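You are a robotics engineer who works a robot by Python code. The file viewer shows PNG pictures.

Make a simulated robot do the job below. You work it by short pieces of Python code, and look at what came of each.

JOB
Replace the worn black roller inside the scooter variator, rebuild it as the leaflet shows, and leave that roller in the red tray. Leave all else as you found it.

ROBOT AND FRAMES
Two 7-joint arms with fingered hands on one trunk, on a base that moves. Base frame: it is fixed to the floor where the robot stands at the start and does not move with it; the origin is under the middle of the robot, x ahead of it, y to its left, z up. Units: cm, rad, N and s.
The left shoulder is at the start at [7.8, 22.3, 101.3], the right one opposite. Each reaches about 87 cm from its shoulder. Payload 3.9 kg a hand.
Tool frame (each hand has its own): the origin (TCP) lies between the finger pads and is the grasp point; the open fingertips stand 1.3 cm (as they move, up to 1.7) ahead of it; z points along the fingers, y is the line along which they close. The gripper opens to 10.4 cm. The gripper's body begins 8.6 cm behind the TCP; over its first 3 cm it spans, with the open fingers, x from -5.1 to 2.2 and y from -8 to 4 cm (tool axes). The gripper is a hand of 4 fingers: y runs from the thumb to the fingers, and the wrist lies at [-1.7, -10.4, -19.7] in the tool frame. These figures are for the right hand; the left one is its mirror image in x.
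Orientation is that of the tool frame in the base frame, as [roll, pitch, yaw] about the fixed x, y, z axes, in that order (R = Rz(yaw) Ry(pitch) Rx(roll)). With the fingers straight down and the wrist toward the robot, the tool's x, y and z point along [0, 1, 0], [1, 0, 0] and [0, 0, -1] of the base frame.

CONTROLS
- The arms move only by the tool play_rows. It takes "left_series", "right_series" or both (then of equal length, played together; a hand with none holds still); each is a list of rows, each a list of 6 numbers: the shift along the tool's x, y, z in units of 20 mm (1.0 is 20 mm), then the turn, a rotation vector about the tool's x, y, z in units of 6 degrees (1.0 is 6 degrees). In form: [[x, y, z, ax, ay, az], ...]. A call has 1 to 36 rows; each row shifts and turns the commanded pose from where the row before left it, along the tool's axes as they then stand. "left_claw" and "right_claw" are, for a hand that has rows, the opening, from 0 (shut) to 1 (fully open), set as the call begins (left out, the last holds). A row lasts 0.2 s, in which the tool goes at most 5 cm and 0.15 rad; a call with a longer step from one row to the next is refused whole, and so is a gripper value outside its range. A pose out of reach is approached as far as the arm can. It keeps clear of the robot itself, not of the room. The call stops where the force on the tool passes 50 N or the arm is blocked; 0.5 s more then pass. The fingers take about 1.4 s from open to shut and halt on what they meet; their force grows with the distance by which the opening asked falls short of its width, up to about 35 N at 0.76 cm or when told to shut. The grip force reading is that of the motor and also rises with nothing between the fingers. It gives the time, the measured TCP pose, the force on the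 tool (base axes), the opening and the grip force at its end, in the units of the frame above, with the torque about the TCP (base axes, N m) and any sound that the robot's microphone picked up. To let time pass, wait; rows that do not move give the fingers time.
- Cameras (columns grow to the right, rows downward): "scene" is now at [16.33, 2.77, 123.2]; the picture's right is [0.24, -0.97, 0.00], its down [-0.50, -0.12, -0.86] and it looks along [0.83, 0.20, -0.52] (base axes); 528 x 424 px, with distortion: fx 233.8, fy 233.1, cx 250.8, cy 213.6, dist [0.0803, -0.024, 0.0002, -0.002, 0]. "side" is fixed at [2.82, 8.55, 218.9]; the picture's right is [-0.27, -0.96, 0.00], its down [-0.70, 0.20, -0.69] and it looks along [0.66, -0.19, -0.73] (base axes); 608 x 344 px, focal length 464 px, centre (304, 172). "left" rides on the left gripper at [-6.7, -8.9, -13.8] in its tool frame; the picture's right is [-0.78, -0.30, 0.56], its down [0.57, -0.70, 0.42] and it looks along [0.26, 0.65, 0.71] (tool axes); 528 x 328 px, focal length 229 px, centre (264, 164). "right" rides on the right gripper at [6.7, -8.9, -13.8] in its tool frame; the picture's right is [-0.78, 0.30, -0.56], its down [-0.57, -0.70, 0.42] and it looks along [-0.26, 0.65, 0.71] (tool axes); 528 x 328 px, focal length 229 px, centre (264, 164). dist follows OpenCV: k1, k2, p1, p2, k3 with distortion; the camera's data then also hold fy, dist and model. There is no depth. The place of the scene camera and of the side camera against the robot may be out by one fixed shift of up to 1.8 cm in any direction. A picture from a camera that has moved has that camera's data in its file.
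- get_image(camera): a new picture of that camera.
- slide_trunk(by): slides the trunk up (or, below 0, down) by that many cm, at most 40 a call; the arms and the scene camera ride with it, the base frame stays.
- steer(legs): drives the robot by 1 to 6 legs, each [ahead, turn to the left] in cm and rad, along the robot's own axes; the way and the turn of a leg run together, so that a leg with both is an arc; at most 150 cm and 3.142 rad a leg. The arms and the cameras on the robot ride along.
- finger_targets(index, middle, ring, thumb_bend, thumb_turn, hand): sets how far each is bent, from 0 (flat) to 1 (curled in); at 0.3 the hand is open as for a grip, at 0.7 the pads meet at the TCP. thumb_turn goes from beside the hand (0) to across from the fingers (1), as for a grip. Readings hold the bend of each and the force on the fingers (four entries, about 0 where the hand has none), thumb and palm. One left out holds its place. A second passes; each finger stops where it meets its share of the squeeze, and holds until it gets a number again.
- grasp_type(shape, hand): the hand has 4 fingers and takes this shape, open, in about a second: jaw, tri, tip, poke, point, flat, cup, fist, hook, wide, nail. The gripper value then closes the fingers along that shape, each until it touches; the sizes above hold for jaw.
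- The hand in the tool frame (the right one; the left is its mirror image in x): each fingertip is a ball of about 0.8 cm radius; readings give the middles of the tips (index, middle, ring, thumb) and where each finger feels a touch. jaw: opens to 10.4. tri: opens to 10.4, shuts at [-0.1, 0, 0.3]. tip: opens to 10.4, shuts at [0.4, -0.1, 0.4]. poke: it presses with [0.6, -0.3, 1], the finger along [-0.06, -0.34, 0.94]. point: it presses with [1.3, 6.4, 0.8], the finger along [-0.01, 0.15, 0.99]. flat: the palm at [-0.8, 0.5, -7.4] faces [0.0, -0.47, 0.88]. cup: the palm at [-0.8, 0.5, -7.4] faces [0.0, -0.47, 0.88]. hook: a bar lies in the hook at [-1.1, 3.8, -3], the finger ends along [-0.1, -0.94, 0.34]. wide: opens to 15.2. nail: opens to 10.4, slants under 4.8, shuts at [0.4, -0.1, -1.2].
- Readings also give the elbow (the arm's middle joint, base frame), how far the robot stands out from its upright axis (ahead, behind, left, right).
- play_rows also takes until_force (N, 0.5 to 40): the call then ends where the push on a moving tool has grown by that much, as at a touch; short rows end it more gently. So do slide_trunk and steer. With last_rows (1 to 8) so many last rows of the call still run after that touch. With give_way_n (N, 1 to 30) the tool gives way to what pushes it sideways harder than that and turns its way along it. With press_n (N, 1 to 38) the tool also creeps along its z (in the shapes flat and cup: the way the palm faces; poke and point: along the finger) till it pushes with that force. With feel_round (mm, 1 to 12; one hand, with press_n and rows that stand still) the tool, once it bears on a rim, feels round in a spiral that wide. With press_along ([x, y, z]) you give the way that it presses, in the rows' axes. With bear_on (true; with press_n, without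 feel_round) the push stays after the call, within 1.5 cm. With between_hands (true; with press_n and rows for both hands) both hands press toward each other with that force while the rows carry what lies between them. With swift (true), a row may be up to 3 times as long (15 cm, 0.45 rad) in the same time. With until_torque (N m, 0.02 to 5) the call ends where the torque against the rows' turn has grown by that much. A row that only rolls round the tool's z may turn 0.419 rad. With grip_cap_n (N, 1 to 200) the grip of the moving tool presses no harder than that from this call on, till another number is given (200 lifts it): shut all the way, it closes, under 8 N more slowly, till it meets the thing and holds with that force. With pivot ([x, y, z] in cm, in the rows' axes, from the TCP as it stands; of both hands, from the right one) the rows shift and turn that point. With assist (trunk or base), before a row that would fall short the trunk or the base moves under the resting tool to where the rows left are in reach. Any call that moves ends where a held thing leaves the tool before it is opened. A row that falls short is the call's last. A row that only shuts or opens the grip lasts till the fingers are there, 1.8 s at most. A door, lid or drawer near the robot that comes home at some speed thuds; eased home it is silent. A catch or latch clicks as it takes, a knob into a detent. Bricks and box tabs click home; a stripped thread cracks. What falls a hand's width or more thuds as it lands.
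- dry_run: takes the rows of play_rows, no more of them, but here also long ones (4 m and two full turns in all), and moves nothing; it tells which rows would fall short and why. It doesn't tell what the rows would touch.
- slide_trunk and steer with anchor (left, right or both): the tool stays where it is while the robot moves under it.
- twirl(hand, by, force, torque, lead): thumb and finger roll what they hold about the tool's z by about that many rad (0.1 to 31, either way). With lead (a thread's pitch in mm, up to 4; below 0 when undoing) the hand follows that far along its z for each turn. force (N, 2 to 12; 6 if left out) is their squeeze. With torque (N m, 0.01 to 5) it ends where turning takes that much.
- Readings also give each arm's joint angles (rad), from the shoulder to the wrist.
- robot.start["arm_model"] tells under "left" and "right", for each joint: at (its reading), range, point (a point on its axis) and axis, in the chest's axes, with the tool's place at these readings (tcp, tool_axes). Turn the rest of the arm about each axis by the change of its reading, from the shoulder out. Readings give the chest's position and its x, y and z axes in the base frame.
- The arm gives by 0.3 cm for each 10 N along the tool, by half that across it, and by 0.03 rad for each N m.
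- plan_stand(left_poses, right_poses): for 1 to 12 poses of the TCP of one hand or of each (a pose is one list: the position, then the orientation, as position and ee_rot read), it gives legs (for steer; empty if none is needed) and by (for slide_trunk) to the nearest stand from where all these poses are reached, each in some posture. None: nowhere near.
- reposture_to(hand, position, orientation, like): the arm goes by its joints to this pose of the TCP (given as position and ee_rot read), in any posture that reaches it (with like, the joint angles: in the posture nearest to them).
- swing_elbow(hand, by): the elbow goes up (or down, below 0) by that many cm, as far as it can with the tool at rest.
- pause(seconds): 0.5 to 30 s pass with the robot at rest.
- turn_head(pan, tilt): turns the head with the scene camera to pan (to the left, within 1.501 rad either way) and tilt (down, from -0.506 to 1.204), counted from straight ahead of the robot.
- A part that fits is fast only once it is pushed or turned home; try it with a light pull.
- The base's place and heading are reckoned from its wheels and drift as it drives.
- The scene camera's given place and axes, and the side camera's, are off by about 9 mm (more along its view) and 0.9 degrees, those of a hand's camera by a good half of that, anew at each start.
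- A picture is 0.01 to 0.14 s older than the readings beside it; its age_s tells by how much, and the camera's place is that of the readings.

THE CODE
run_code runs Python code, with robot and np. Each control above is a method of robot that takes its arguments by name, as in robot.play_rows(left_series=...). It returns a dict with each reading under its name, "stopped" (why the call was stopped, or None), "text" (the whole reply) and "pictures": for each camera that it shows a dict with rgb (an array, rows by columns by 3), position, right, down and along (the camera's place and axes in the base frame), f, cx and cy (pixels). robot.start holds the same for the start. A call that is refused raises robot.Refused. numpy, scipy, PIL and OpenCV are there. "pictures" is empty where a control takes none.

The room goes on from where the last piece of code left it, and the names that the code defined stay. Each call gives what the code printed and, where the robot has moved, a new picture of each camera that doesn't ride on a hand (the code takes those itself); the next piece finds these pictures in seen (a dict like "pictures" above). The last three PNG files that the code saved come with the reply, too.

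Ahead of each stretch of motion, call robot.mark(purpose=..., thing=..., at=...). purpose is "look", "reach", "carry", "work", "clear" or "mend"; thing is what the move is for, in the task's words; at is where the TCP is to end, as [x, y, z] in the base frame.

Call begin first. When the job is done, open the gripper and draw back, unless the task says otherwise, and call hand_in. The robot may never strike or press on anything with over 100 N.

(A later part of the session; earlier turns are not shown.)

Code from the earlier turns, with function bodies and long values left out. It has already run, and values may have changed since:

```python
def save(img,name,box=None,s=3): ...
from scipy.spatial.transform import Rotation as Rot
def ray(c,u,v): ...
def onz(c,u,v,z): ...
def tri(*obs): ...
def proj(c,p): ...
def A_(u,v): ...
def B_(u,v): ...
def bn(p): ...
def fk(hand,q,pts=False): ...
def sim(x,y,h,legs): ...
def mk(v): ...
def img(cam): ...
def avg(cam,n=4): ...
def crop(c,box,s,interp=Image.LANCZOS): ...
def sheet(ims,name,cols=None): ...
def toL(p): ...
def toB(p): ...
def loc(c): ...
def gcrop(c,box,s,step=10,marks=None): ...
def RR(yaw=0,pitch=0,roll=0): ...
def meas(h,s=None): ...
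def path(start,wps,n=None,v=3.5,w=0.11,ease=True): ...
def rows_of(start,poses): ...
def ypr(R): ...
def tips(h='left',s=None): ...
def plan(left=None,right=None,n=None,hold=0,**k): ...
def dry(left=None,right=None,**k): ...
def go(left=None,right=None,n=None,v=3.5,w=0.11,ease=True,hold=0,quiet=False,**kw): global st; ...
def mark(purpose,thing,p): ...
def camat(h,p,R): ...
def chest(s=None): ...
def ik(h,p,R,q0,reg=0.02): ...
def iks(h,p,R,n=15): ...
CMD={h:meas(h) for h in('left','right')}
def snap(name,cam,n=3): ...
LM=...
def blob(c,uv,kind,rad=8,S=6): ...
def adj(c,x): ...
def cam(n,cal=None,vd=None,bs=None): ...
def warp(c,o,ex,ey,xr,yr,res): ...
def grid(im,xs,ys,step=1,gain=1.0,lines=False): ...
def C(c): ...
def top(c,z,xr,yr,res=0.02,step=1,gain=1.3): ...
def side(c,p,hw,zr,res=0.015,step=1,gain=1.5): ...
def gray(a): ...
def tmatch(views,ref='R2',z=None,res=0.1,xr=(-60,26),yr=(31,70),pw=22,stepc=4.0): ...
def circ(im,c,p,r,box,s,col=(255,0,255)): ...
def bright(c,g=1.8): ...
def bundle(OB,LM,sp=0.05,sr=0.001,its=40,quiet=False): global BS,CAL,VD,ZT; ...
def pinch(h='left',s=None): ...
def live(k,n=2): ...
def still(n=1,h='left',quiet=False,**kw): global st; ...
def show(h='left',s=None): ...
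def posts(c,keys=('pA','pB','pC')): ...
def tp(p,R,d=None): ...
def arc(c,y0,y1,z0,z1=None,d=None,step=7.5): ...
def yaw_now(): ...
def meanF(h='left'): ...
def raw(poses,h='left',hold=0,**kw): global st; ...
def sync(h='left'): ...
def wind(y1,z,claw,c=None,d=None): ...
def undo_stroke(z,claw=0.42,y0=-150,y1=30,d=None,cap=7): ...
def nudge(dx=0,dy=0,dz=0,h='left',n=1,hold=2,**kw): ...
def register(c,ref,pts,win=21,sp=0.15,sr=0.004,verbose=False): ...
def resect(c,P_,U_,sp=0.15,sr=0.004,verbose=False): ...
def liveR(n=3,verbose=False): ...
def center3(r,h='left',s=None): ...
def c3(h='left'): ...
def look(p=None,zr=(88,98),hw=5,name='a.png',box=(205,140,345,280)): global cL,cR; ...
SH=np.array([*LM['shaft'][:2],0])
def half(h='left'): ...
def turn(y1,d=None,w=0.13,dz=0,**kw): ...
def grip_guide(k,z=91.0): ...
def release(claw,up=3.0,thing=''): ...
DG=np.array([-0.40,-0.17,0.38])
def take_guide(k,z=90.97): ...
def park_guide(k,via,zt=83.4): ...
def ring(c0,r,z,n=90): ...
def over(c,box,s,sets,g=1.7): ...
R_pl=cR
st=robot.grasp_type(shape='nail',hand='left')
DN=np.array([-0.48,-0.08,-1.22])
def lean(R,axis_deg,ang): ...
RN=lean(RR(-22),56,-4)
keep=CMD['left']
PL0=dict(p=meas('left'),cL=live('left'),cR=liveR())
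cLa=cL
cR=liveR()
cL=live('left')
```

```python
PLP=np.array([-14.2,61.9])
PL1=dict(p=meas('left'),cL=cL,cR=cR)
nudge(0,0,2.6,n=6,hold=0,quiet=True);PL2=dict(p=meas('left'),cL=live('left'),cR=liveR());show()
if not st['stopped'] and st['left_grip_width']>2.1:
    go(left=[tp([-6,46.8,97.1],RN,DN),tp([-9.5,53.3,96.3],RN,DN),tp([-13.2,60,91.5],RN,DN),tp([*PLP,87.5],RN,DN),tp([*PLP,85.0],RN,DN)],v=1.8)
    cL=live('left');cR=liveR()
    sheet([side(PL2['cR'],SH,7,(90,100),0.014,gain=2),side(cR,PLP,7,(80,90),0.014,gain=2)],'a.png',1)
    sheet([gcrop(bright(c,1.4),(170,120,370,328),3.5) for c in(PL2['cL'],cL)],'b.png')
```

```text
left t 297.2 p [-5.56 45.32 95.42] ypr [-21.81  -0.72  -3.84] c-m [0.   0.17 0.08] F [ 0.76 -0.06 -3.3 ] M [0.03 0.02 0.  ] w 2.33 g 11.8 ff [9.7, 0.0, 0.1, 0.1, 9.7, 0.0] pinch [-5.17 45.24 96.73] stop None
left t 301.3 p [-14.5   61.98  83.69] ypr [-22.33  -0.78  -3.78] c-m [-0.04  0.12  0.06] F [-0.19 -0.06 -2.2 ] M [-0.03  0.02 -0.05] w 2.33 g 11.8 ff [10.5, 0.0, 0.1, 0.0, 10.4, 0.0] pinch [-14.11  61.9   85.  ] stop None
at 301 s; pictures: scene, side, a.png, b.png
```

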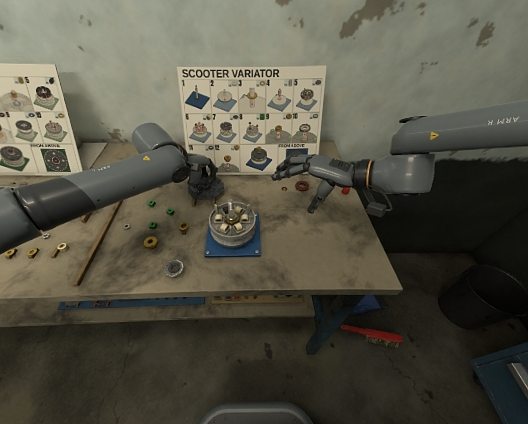

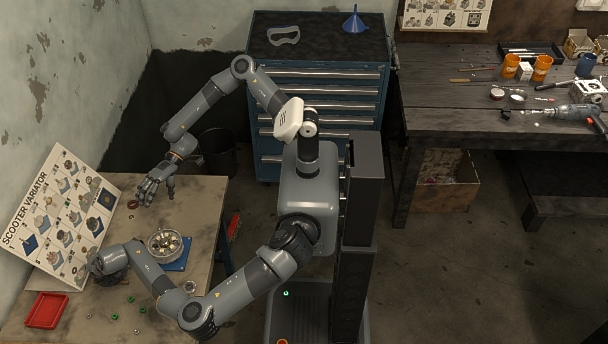

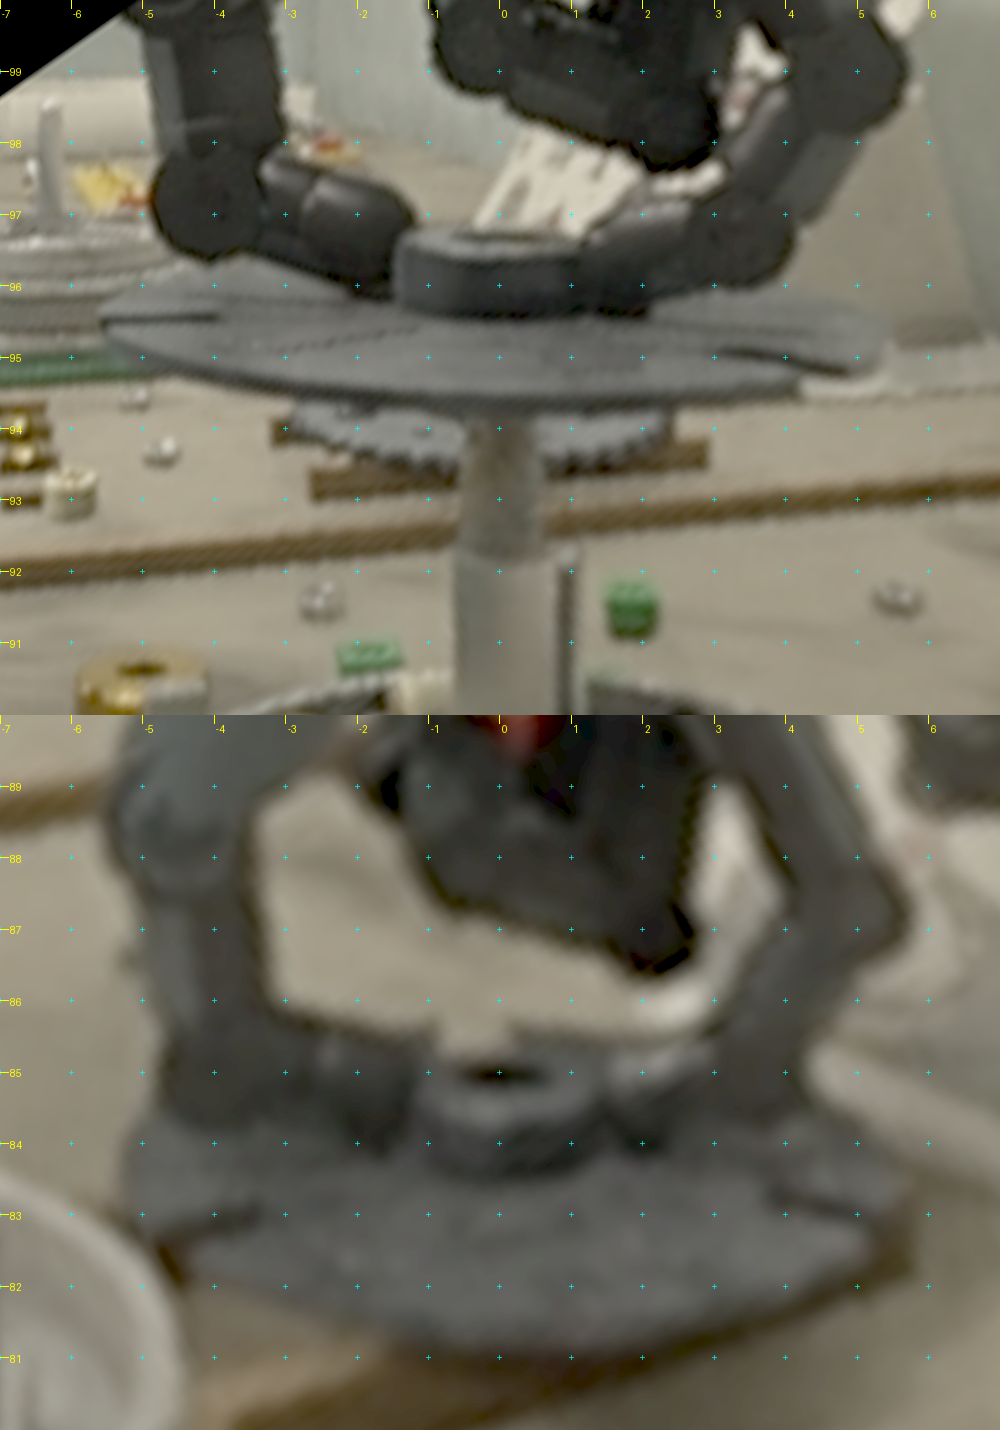

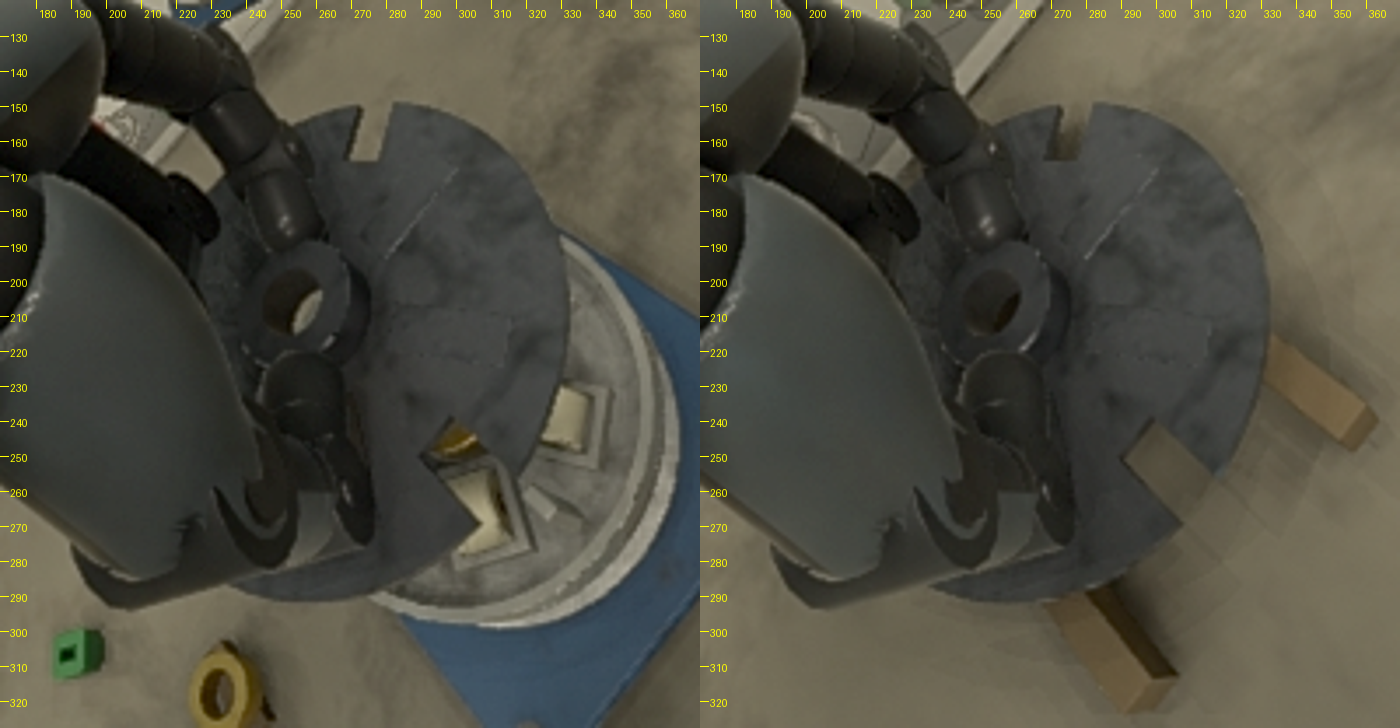

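```python
go(left=[tp([*PLP,83.3],RN,DN)],v=0.15,ease=False,until_force=3.5);print(pinch())
if st['stopped'] and pinch()[2]<84.4:
    PLS=dict(p=meas('left'),c=pinch(),cL=live('left'))
    release(0.36,3.2,'ramp plate of the variator');snap('L15','left')
    mark('reach','worn black roller',[-7,48,90])
    go(left=[tp([-13,59,95],RR(-22),DN),tp([-8,49.5,99.5],RR(-20),DN)],v=3,hold=1)
    snap('L16','left');R_open=liveR(6);snap('S6','scene')
    sheet([top('L16',89,(-12,2),(38.5,52.5),0.013,gain=1.4)],'a.png')
    sheet([side(R_open,SH,6.5,(84,93),0.01,gain=1.8)],'b.png')
    sheet([top('L15',83.05,(-21,-7),(55,69),0.02,gain=1.6),top('S6',89,(-12,2),(38.5,52.5),0.02,gain=1.4)],'c.png')
```

```text
left t 303.1 p [-14.43  62.06  83.3 ] ypr [-22.38  -0.66  -3.84] c-m [0. 0. 0.] F [ 0.22 -0.03 -0.6 ] M [ 0.03  0.   -0.02] w 2.38 g 12.3 ff [11.0, 0.0, 0.0, 0.0, 11.2, 0.0] pinch [-14.04  61.98  84.61] stop stopped in row 7 (left hand): the force on the tool changed by as much as was asked; the commanded pose now lies on the row's line, as far along as the tool got
    ["stopped in row 7 (left hand): the force on the tool changed by as much as was asked; the commanded pose now lies on the row's line, as far along as the tool got"]
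[-14.04  61.98  84.61]
at 303 s; pictures: scene, side
```

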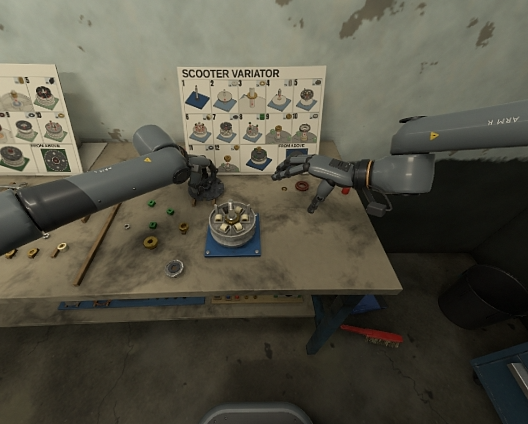

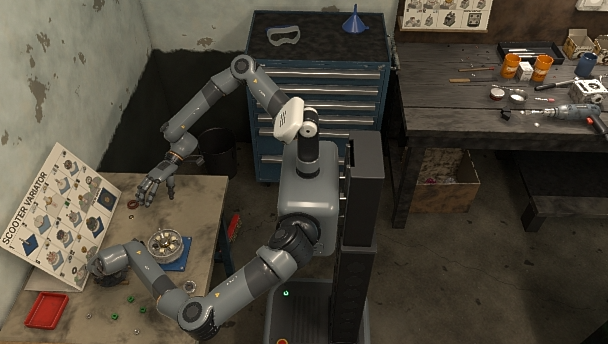

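```python
cL=live('left');cR=liveR(6)
sheet([side(cR,PLP,7.5,(79,88),0.012,gain=2),side(R_pl,PLP,7.5,(79,88),0.012,gain=2)],'a.png',1)
sheet([gcrop(bright(cL,1.4),(170,120,370,328),4)],'b.png')
for z in(82.7,83.2): sheet([top(n,z,(-19,-9),(54,60),0.02) for n in('L2','R2','L3','L4')],'c.png',2) if z==83.2 else None
```

```text
at 303 s; pictures: a.png, b.png, c.png
```

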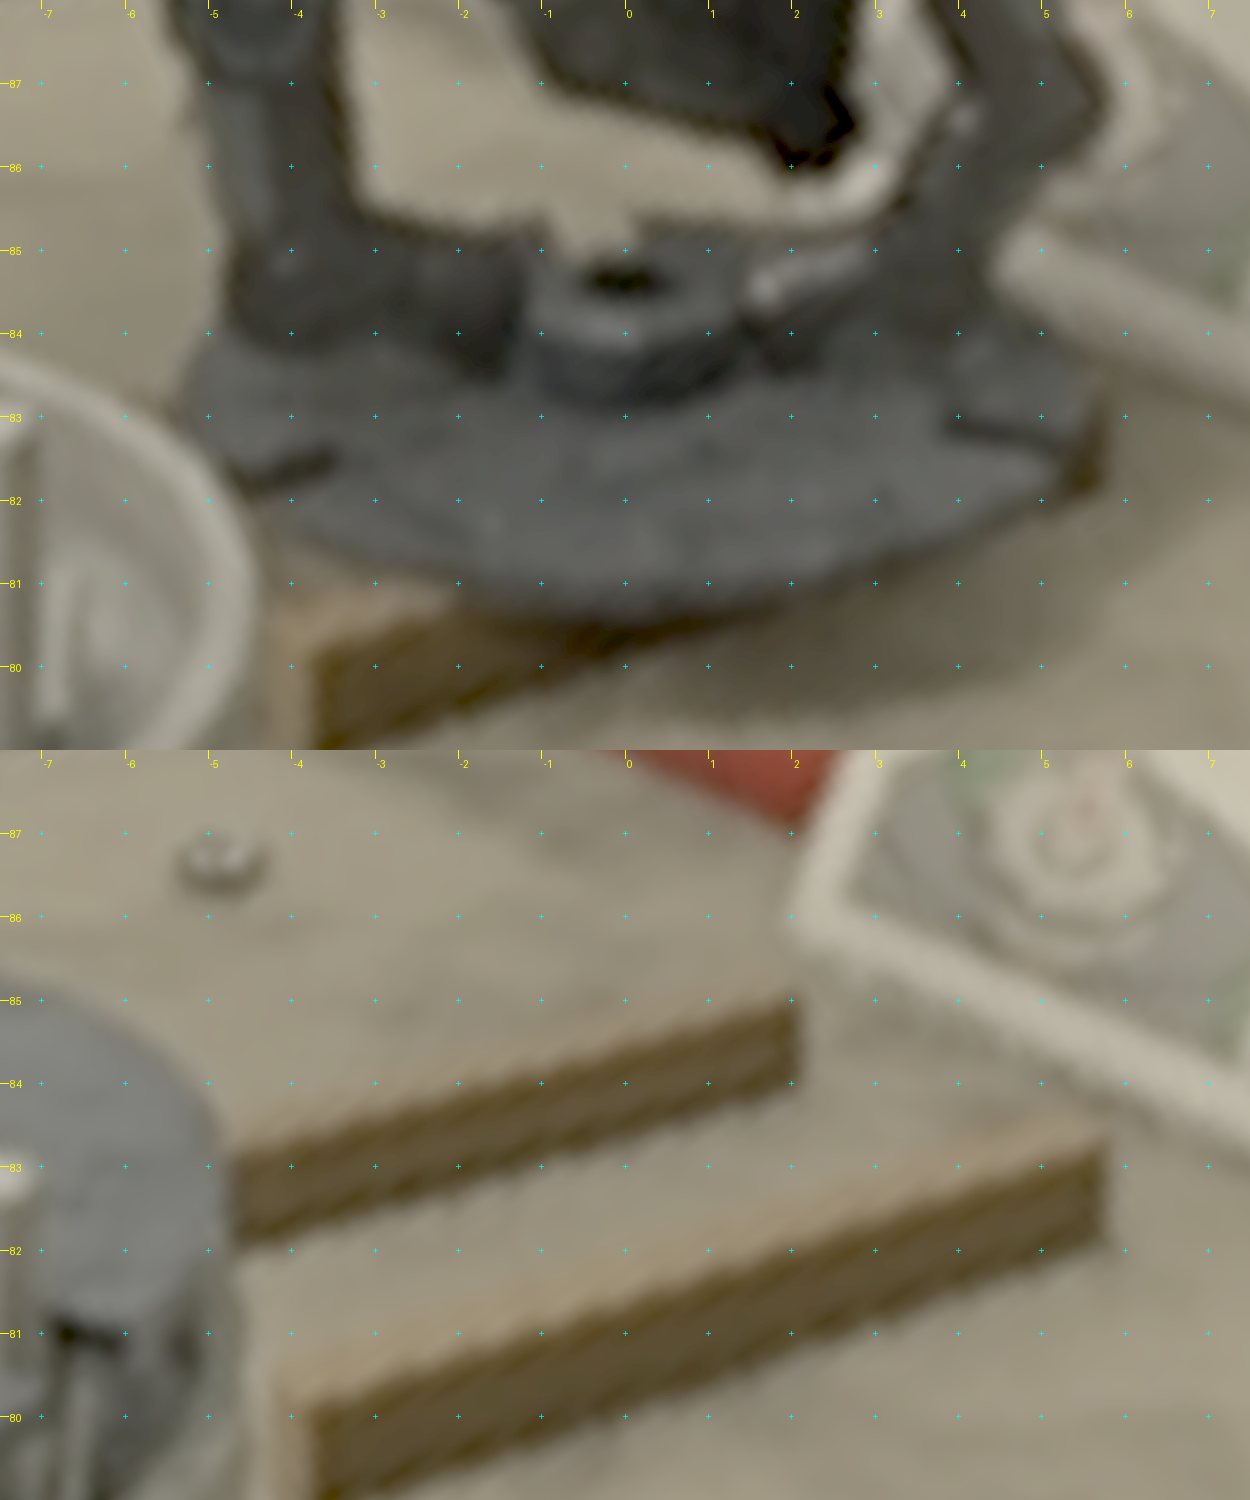

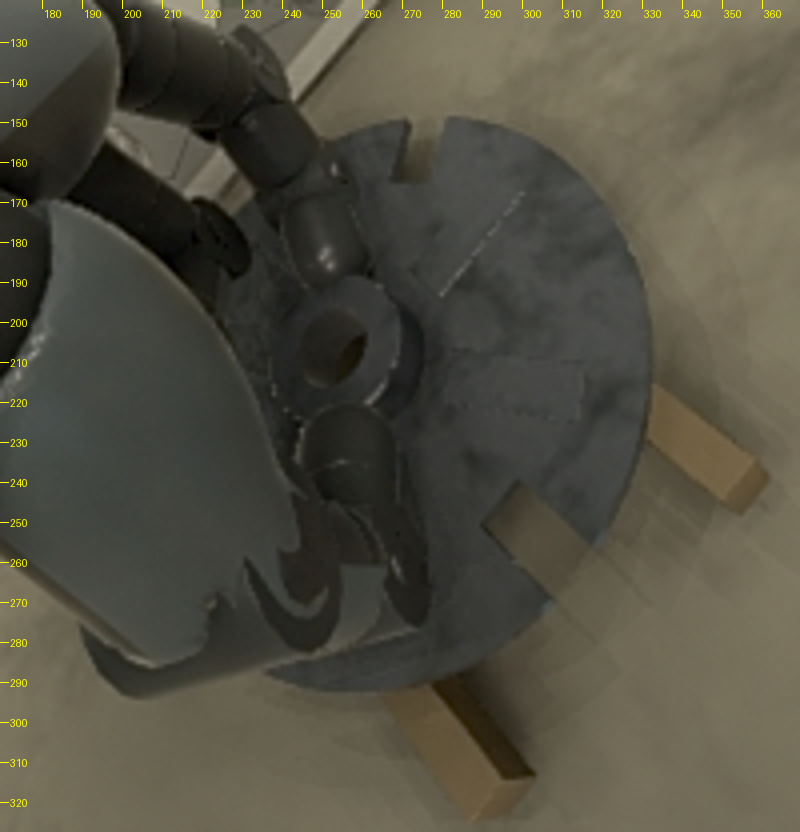

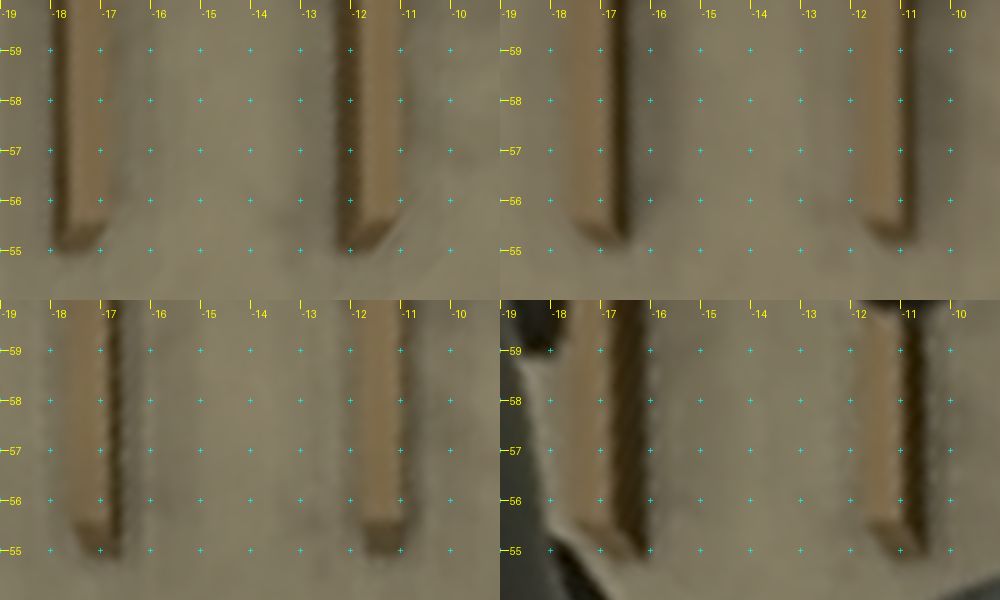

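```python
PLS=dict(p=meas('left'),c=pinch(),cL=cL)
release(0.36,3.2,'ramp plate of the variator');snap('L15','left')
mark('reach','worn black roller',[-7,48,90])
go(left=[tp([-13,59,95],RR(-22),DN),tp([-8,49.5,99.5],RR(-20),DN)],v=3,hold=1)
snap('L16','left');R_open=liveR(6);snap('S6','scene')
sheet([top('L16',89,(-12,2),(38.5,52.5),0.013,gain=1.4)],'a.png')
sheet([side(R_open,SH,6.5,(84,93),0.01,gain=1.8)],'b.png')
sheet([top('L15',83.65,(-21,-7),(55,69),0.02,gain=1.6),top('S6',89,(-12,2),(38.5,52.5),0.02,gain=1.4)],'c.png')
```

```text
left t 308.6 p [-8.43 49.73 98.21] ypr [-19.7   -0.03  -0.29] c-m [0.01 0.01 0.07] F [-0.41 -0.03  0.  ] M [-0.01  0.03  0.01] w 3.75 g 0.0 ff [0.0, 0.0, 0.0, 0.0, 0.0, 0.0] pinch [-7.95 49.53 99.4 ] stop None
at 309 s; pictures: scene, side, a.png, b.png, c.png
```

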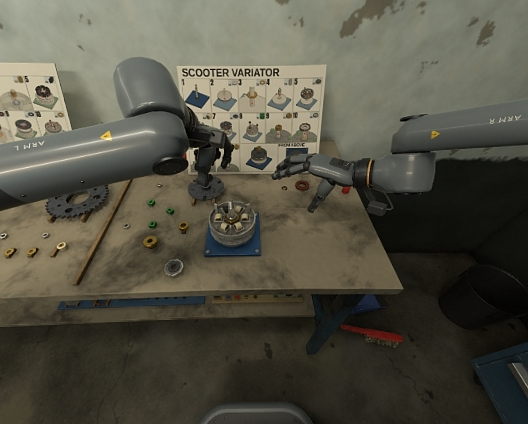

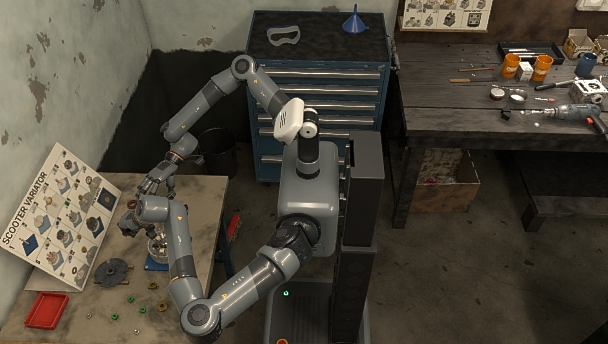

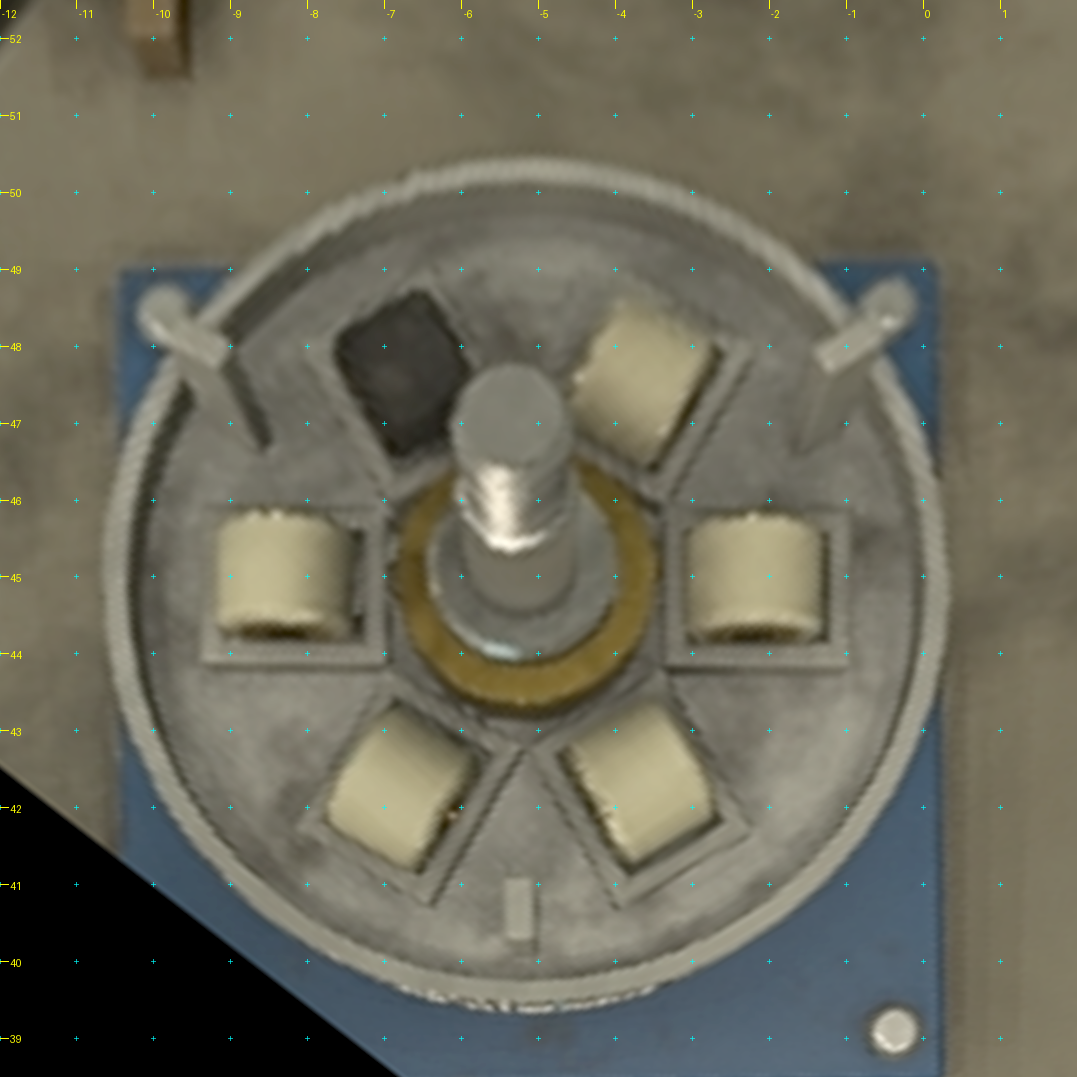

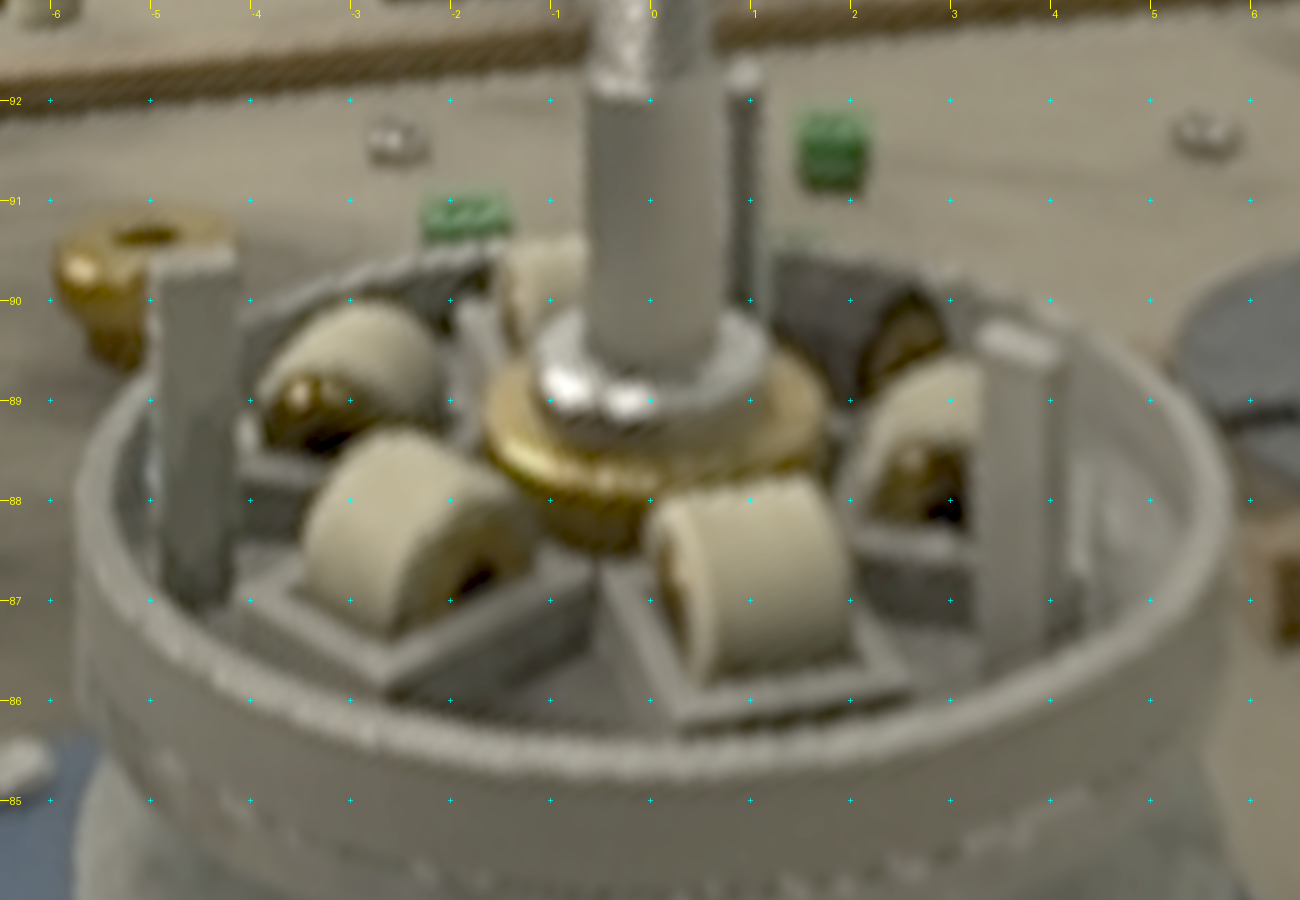

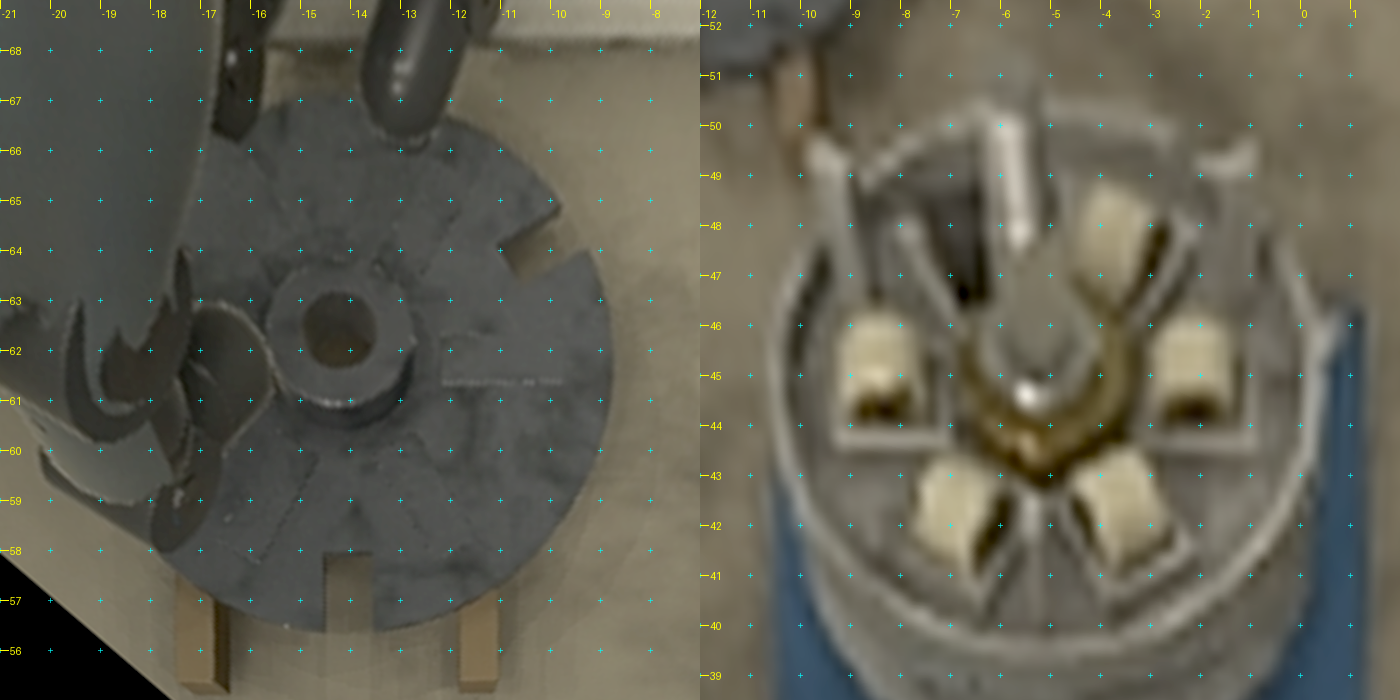

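```python
A0=0.4
def rt(a): a=np.radians(a+A0);return np.array([np.cos(a),np.sin(a),0]),np.array([-np.sin(a),np.cos(a),0])
def roller_pts(c,t,rr=0.9,L=1.5,n=24):
    e=np.cross(t,[0,0,1]);e=e/np.linalg.norm(e);f=np.cross(e,t);a=np.linspace(0,2*np.pi,n,endpoint=False)[:,None]
    return np.vstack([c+s*L/2*t+rr*(np.cos(a)*e+np.sin(a)*f) for s in(-1,1)])
def rect_pts(c,e,t,a,b,n=10):
    s=np.linspace(-1,1,n)[:,None];return np.vstack([c+a*e*s+k*b*t for k in(-1,1)]+[c+b*t*s+k*a*e for k in(-1,1)])
def regL(c,keys=('FR','BR','BL','FL'),extra=(),verbose=True):
    P_,U_=[],[]
    for k in keys:
        uv=proj(c,LM[k])[0]
        if 8<uv[0]<520 and 8<uv[1]<320:
            b=blob(c,uv,'screw',rad=8)
            if b is not None and np.linalg.norm(b-uv)<4: P_.append(LM[k]);U_.append(b)
    for p,u in extra: P_.append(p);U_.append(u)
    return resect(c,P_,U_,0.1,0.003,verbose)
c16=cam('L16')
ex=[(LM['shaft'],proj(c16,[-5.37,47.08,89])[0]),(LM['pA'],proj(c16,[-5.26,40.69,89])[0]),(LM['pC'],proj(c16,[-0.92,48.03,89])[0])]
c16=regL(c16,extra=ex)
RC,ZC,ZW=3.12,88.35,88.1
sets=[]
for a in range(0,360,60):
    e,t=rt(a);sets+=[(roller_pts(SH+RC*e+[0,0,ZC],t),(255,0,255)),(rect_pts(SH+RC*e+[0,0,ZW],e,t,1.22,1.08),(0,255,255))]
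sets+=[(ring(SH,1.7,88.9,40),(255,255,0)),(ring(SH,1.17,89.4,30),(255,0,0))]
sheet([over(R_open,(85,95,205,175),11,sets,1.6)],'a.png')
u=proj(c16,SH+[0,0,88.5])[0].astype(int)
sheet([over(c16,(u[0]-50,u[1]-50,u[0]+50,u[1]+50),11,sets,1.3)],'b.png')
```

```text
reg n 4 shift [0.02 0.2  0.03] rot [-0.08 -0.11 -0.1 ] res 1.01
at 309 s; pictures: a.png, b.png
```

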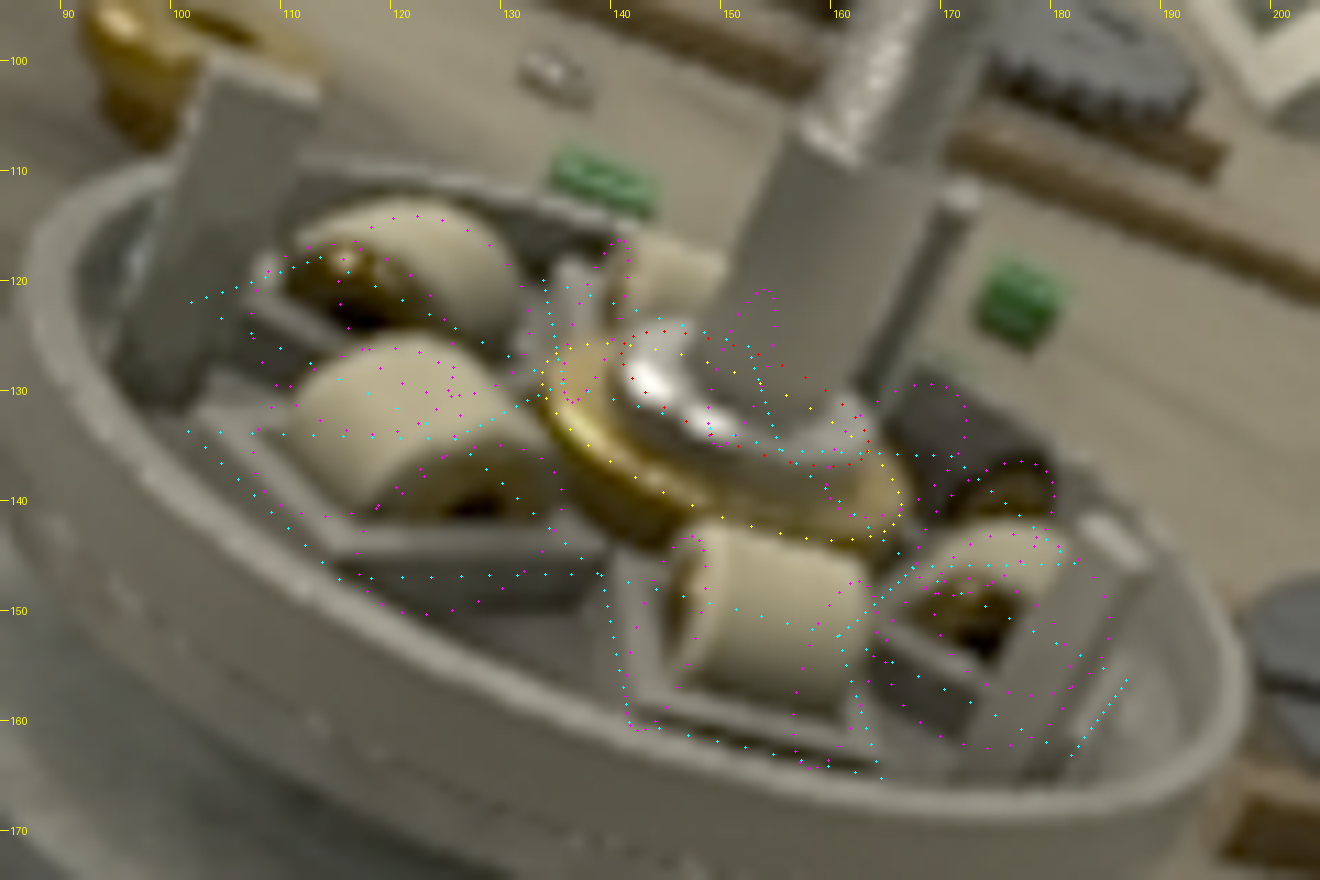

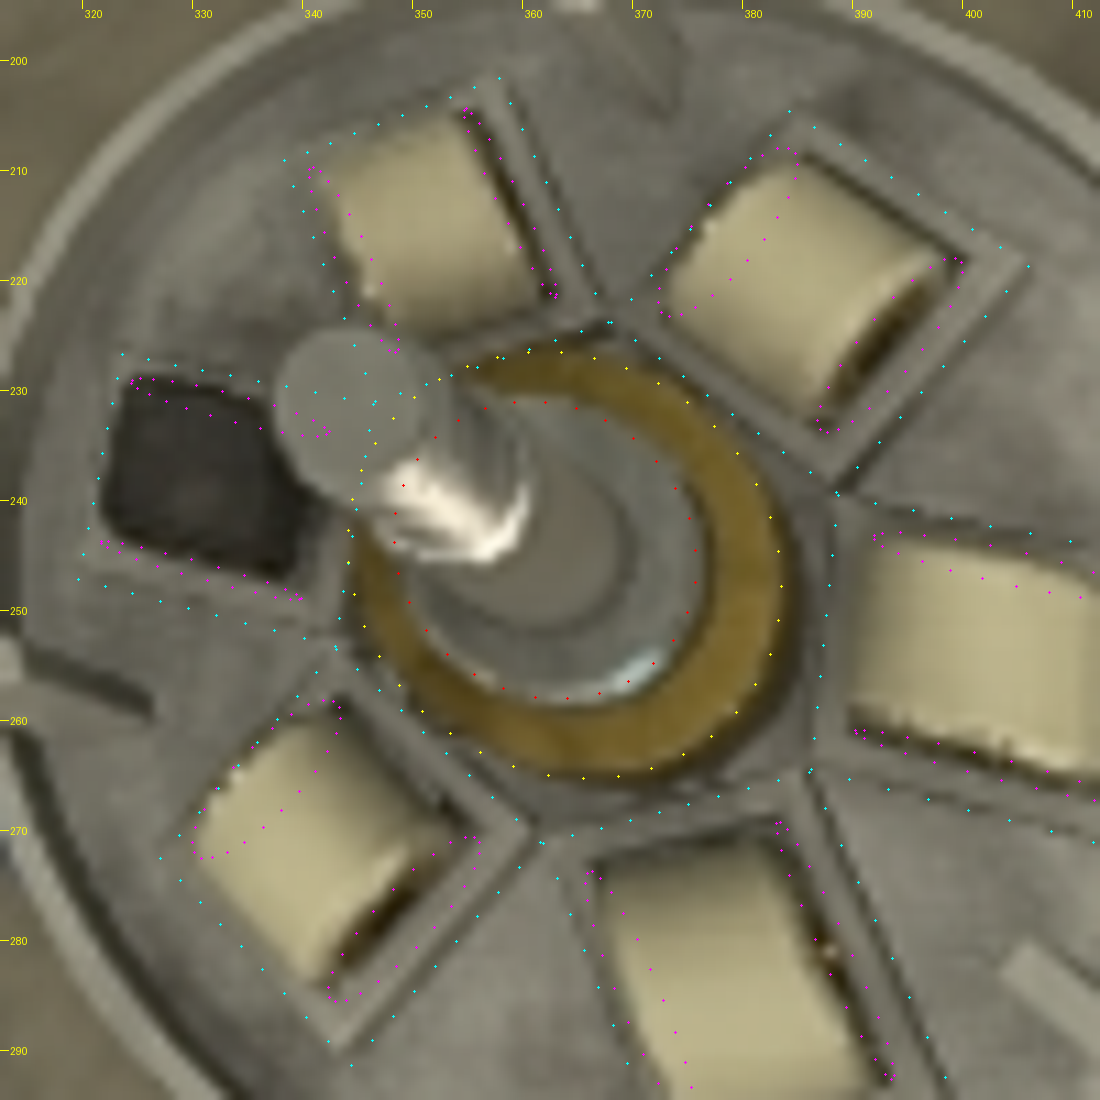

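```python
ZC,ZW=88.4,88.2
eR,tR=rt(120);RCEN=SH+RC*eR+[0,0,ZC];print(RCEN)
RB=lean(RR(-39.6),30.4,8)
GPT=RCEN-0.2*eR+[0,0,0.55]
st=robot.grasp_type(shape='tip',hand='left')
go(left=[tp(GPT+[0,0,6.5],RB,DG),tp(GPT+[0,0,3.2],RB,DG)],v=1.6,hold=2,left_claw=0.16);print(st['left_fingertips'])
def rho(p): d=np.atleast_2d(p)-SH;return np.c_[d@eR,d@tR,d[:,2]]
print(rho(tips()))
cR=liveR();cL=live('left')
sheet([side(cR,RCEN,4,(87,95),1/90,gain=2),top(cL,89,(-11,-3),(44,52),1/90,gain=1.5)],'a.png')
```

```text
[-6.8  47.97 88.4 ]
left t 311.8 p [-6.92 48.26 92.41] ypr [-39.47   2.65   7.4 ] c-m [ 0.05 -0.12  0.18] F [ 0.16 -0.16  0.4 ] M [-0.03 -0.04  0.02] w 1.6 g 0.0 ff [0.0, 0.0, 0.1, 0.0, 0.1, 0.0] pinch [-6.73 47.88 92.28] stop None
[[-0.82, 0.82, 0.15], [1.06, -0.37, -4.81], [3.01, -0.63, -5.52], [0.02, -1.18, -0.01]]
[[ 2.97 -1.1  92.19]
 [ 3.63  0.67 97.29]
 [ 5.25  1.58 98.24]
 [ 3.04  1.07 92.37]]
at 312 s; pictures: scene, side, a.png
```

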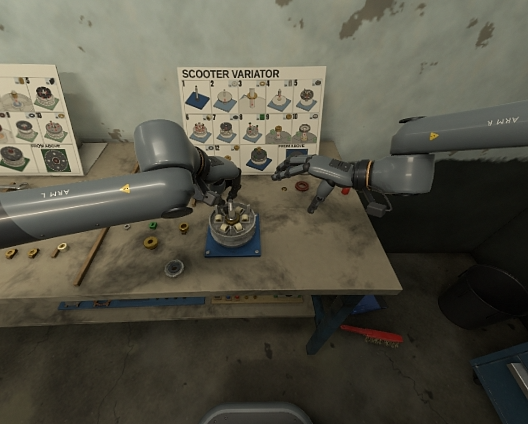

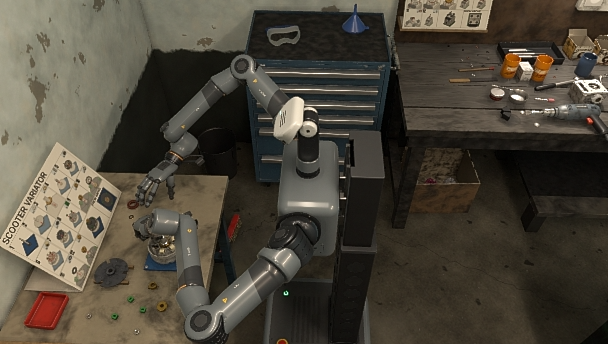

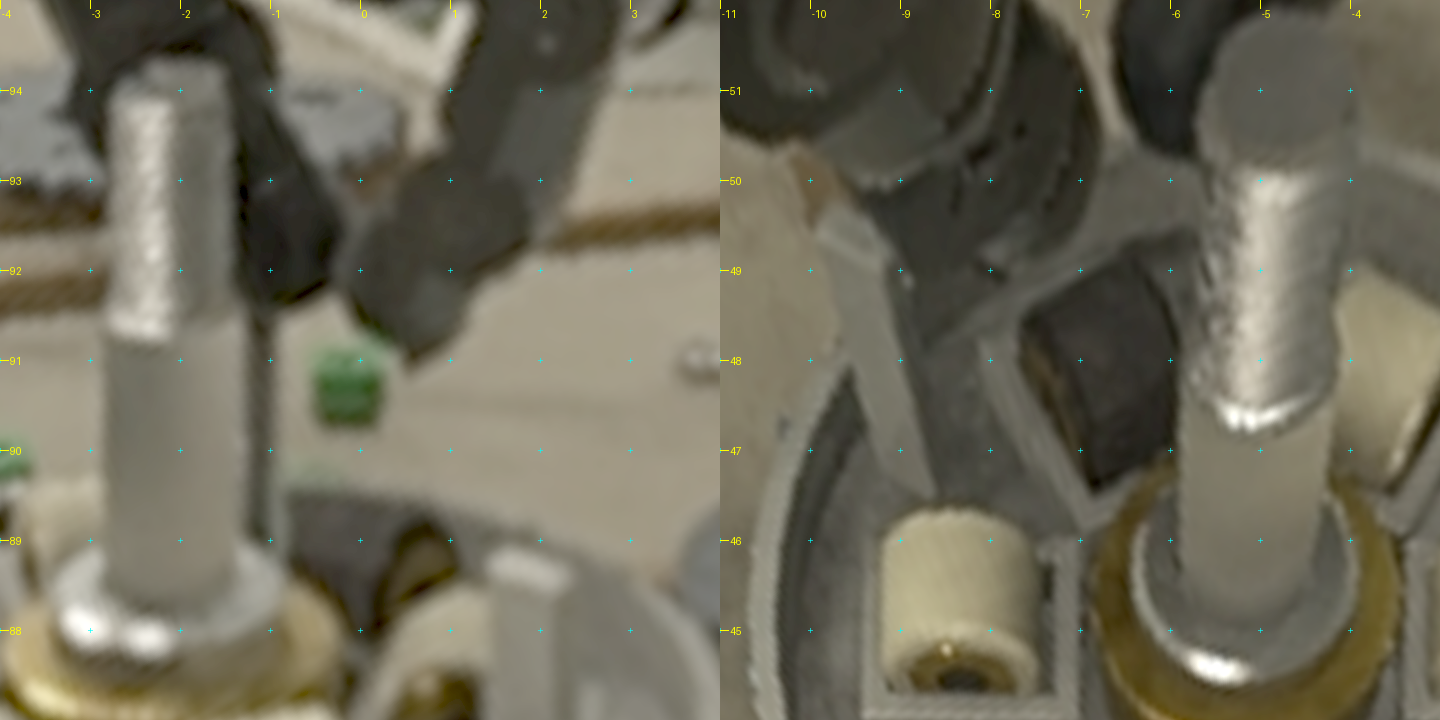

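```python
nudge(0.04,-0.1,-0.6,hold=3,left_claw=0.215);print(st['left_fingertips']);print(rho(tips()))
```

```text
left t 312.7 p [-6.76 48.03 91.79] ypr [-39.47   2.65   7.4 ] c-m [-0.07  0.01  0.2 ] F [ 0.29 -0.85 -0.8 ] M [0. 0. 0.] w 2.21 g 0.0 ff [0.0, 0.0, 0.1, 0.1, 0.0, 0.0] pinch [-6.53 47.79 91.4 ] stop None
[[-0.73, 1.83, 0.42], [1.12, -0.26, -4.54], [3.01, -0.72, -5.35], [-0.02, -1.94, 0.27]]
[[ 3.15 -2.04 91.36]
 [ 3.48  0.56 96.42]
 [ 4.96  1.64 97.44]
 [ 2.5   1.75 91.43]]
at 313 s; pictures: scene, side
```

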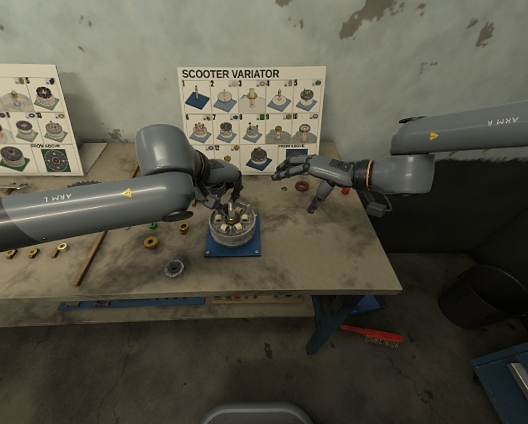

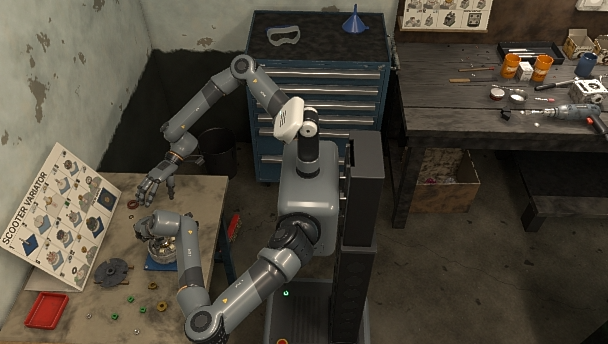

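```python
RB=lean(RR(-44.5),30.4,8)
d=(np.array(st['left_fingertips'][0])+st['left_fingertips'][3])/2
GPT=SH+2.95*eR-0.08*tR+[0,0,88.95]
half()
go(left=[tp(GPT+[0,0,1.7],RB,d)],n=2,hold=1,until_force=2.5,quiet=True);print(rho(tips())[[0,3]],st['stopped'])
if not st['stopped']:
    half();go(left=[tp(GPT,RB,d)],v=0.2,ease=False,until_force=2.5);print(rho(tips())[[0,3]],st['left_touch'])
cR=liveR();cL=live('left')
sheet([side(cR,RCEN,4,(86,94),1/90,gain=2),gcrop(bright(cL,1.5),(220,165,320,265),7.2)],'a.png')
```

```text
[[ 3.06 -1.97 90.61]
 [ 2.72  1.85 90.72]] None
left t 316.1 p [-6.85 48.23 89.82] ypr [-44.29   1.91   7.22] c-m [0. 0. 0.] F [0.65 1.81 0.9 ] M [ 0.02 -0.02  0.04] w 2.28 g 0.0 ff [0.5, 0.0, 0.1, 0.1, 1.9, 0.1] pinch [-6.68 47.93 89.42] stop stopped in row 9 (left hand): the force on the tool changed by as much as was asked; the commanded pose now lies on the row's line, as far along as the tool got
    ["stopped in row 9 (left hand): the force on the tool changed by as much as was asked; the commanded pose now lies on the row's line, as far along as the tool got"]
[[ 3.21 -2.05 89.37]
 [ 2.84  1.88 89.47]] [[-1.32, 2.06, 0.94], None, None, [0.26, -2.46, 0.48]]
at 316 s; pictures: scene, side, a.png
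```

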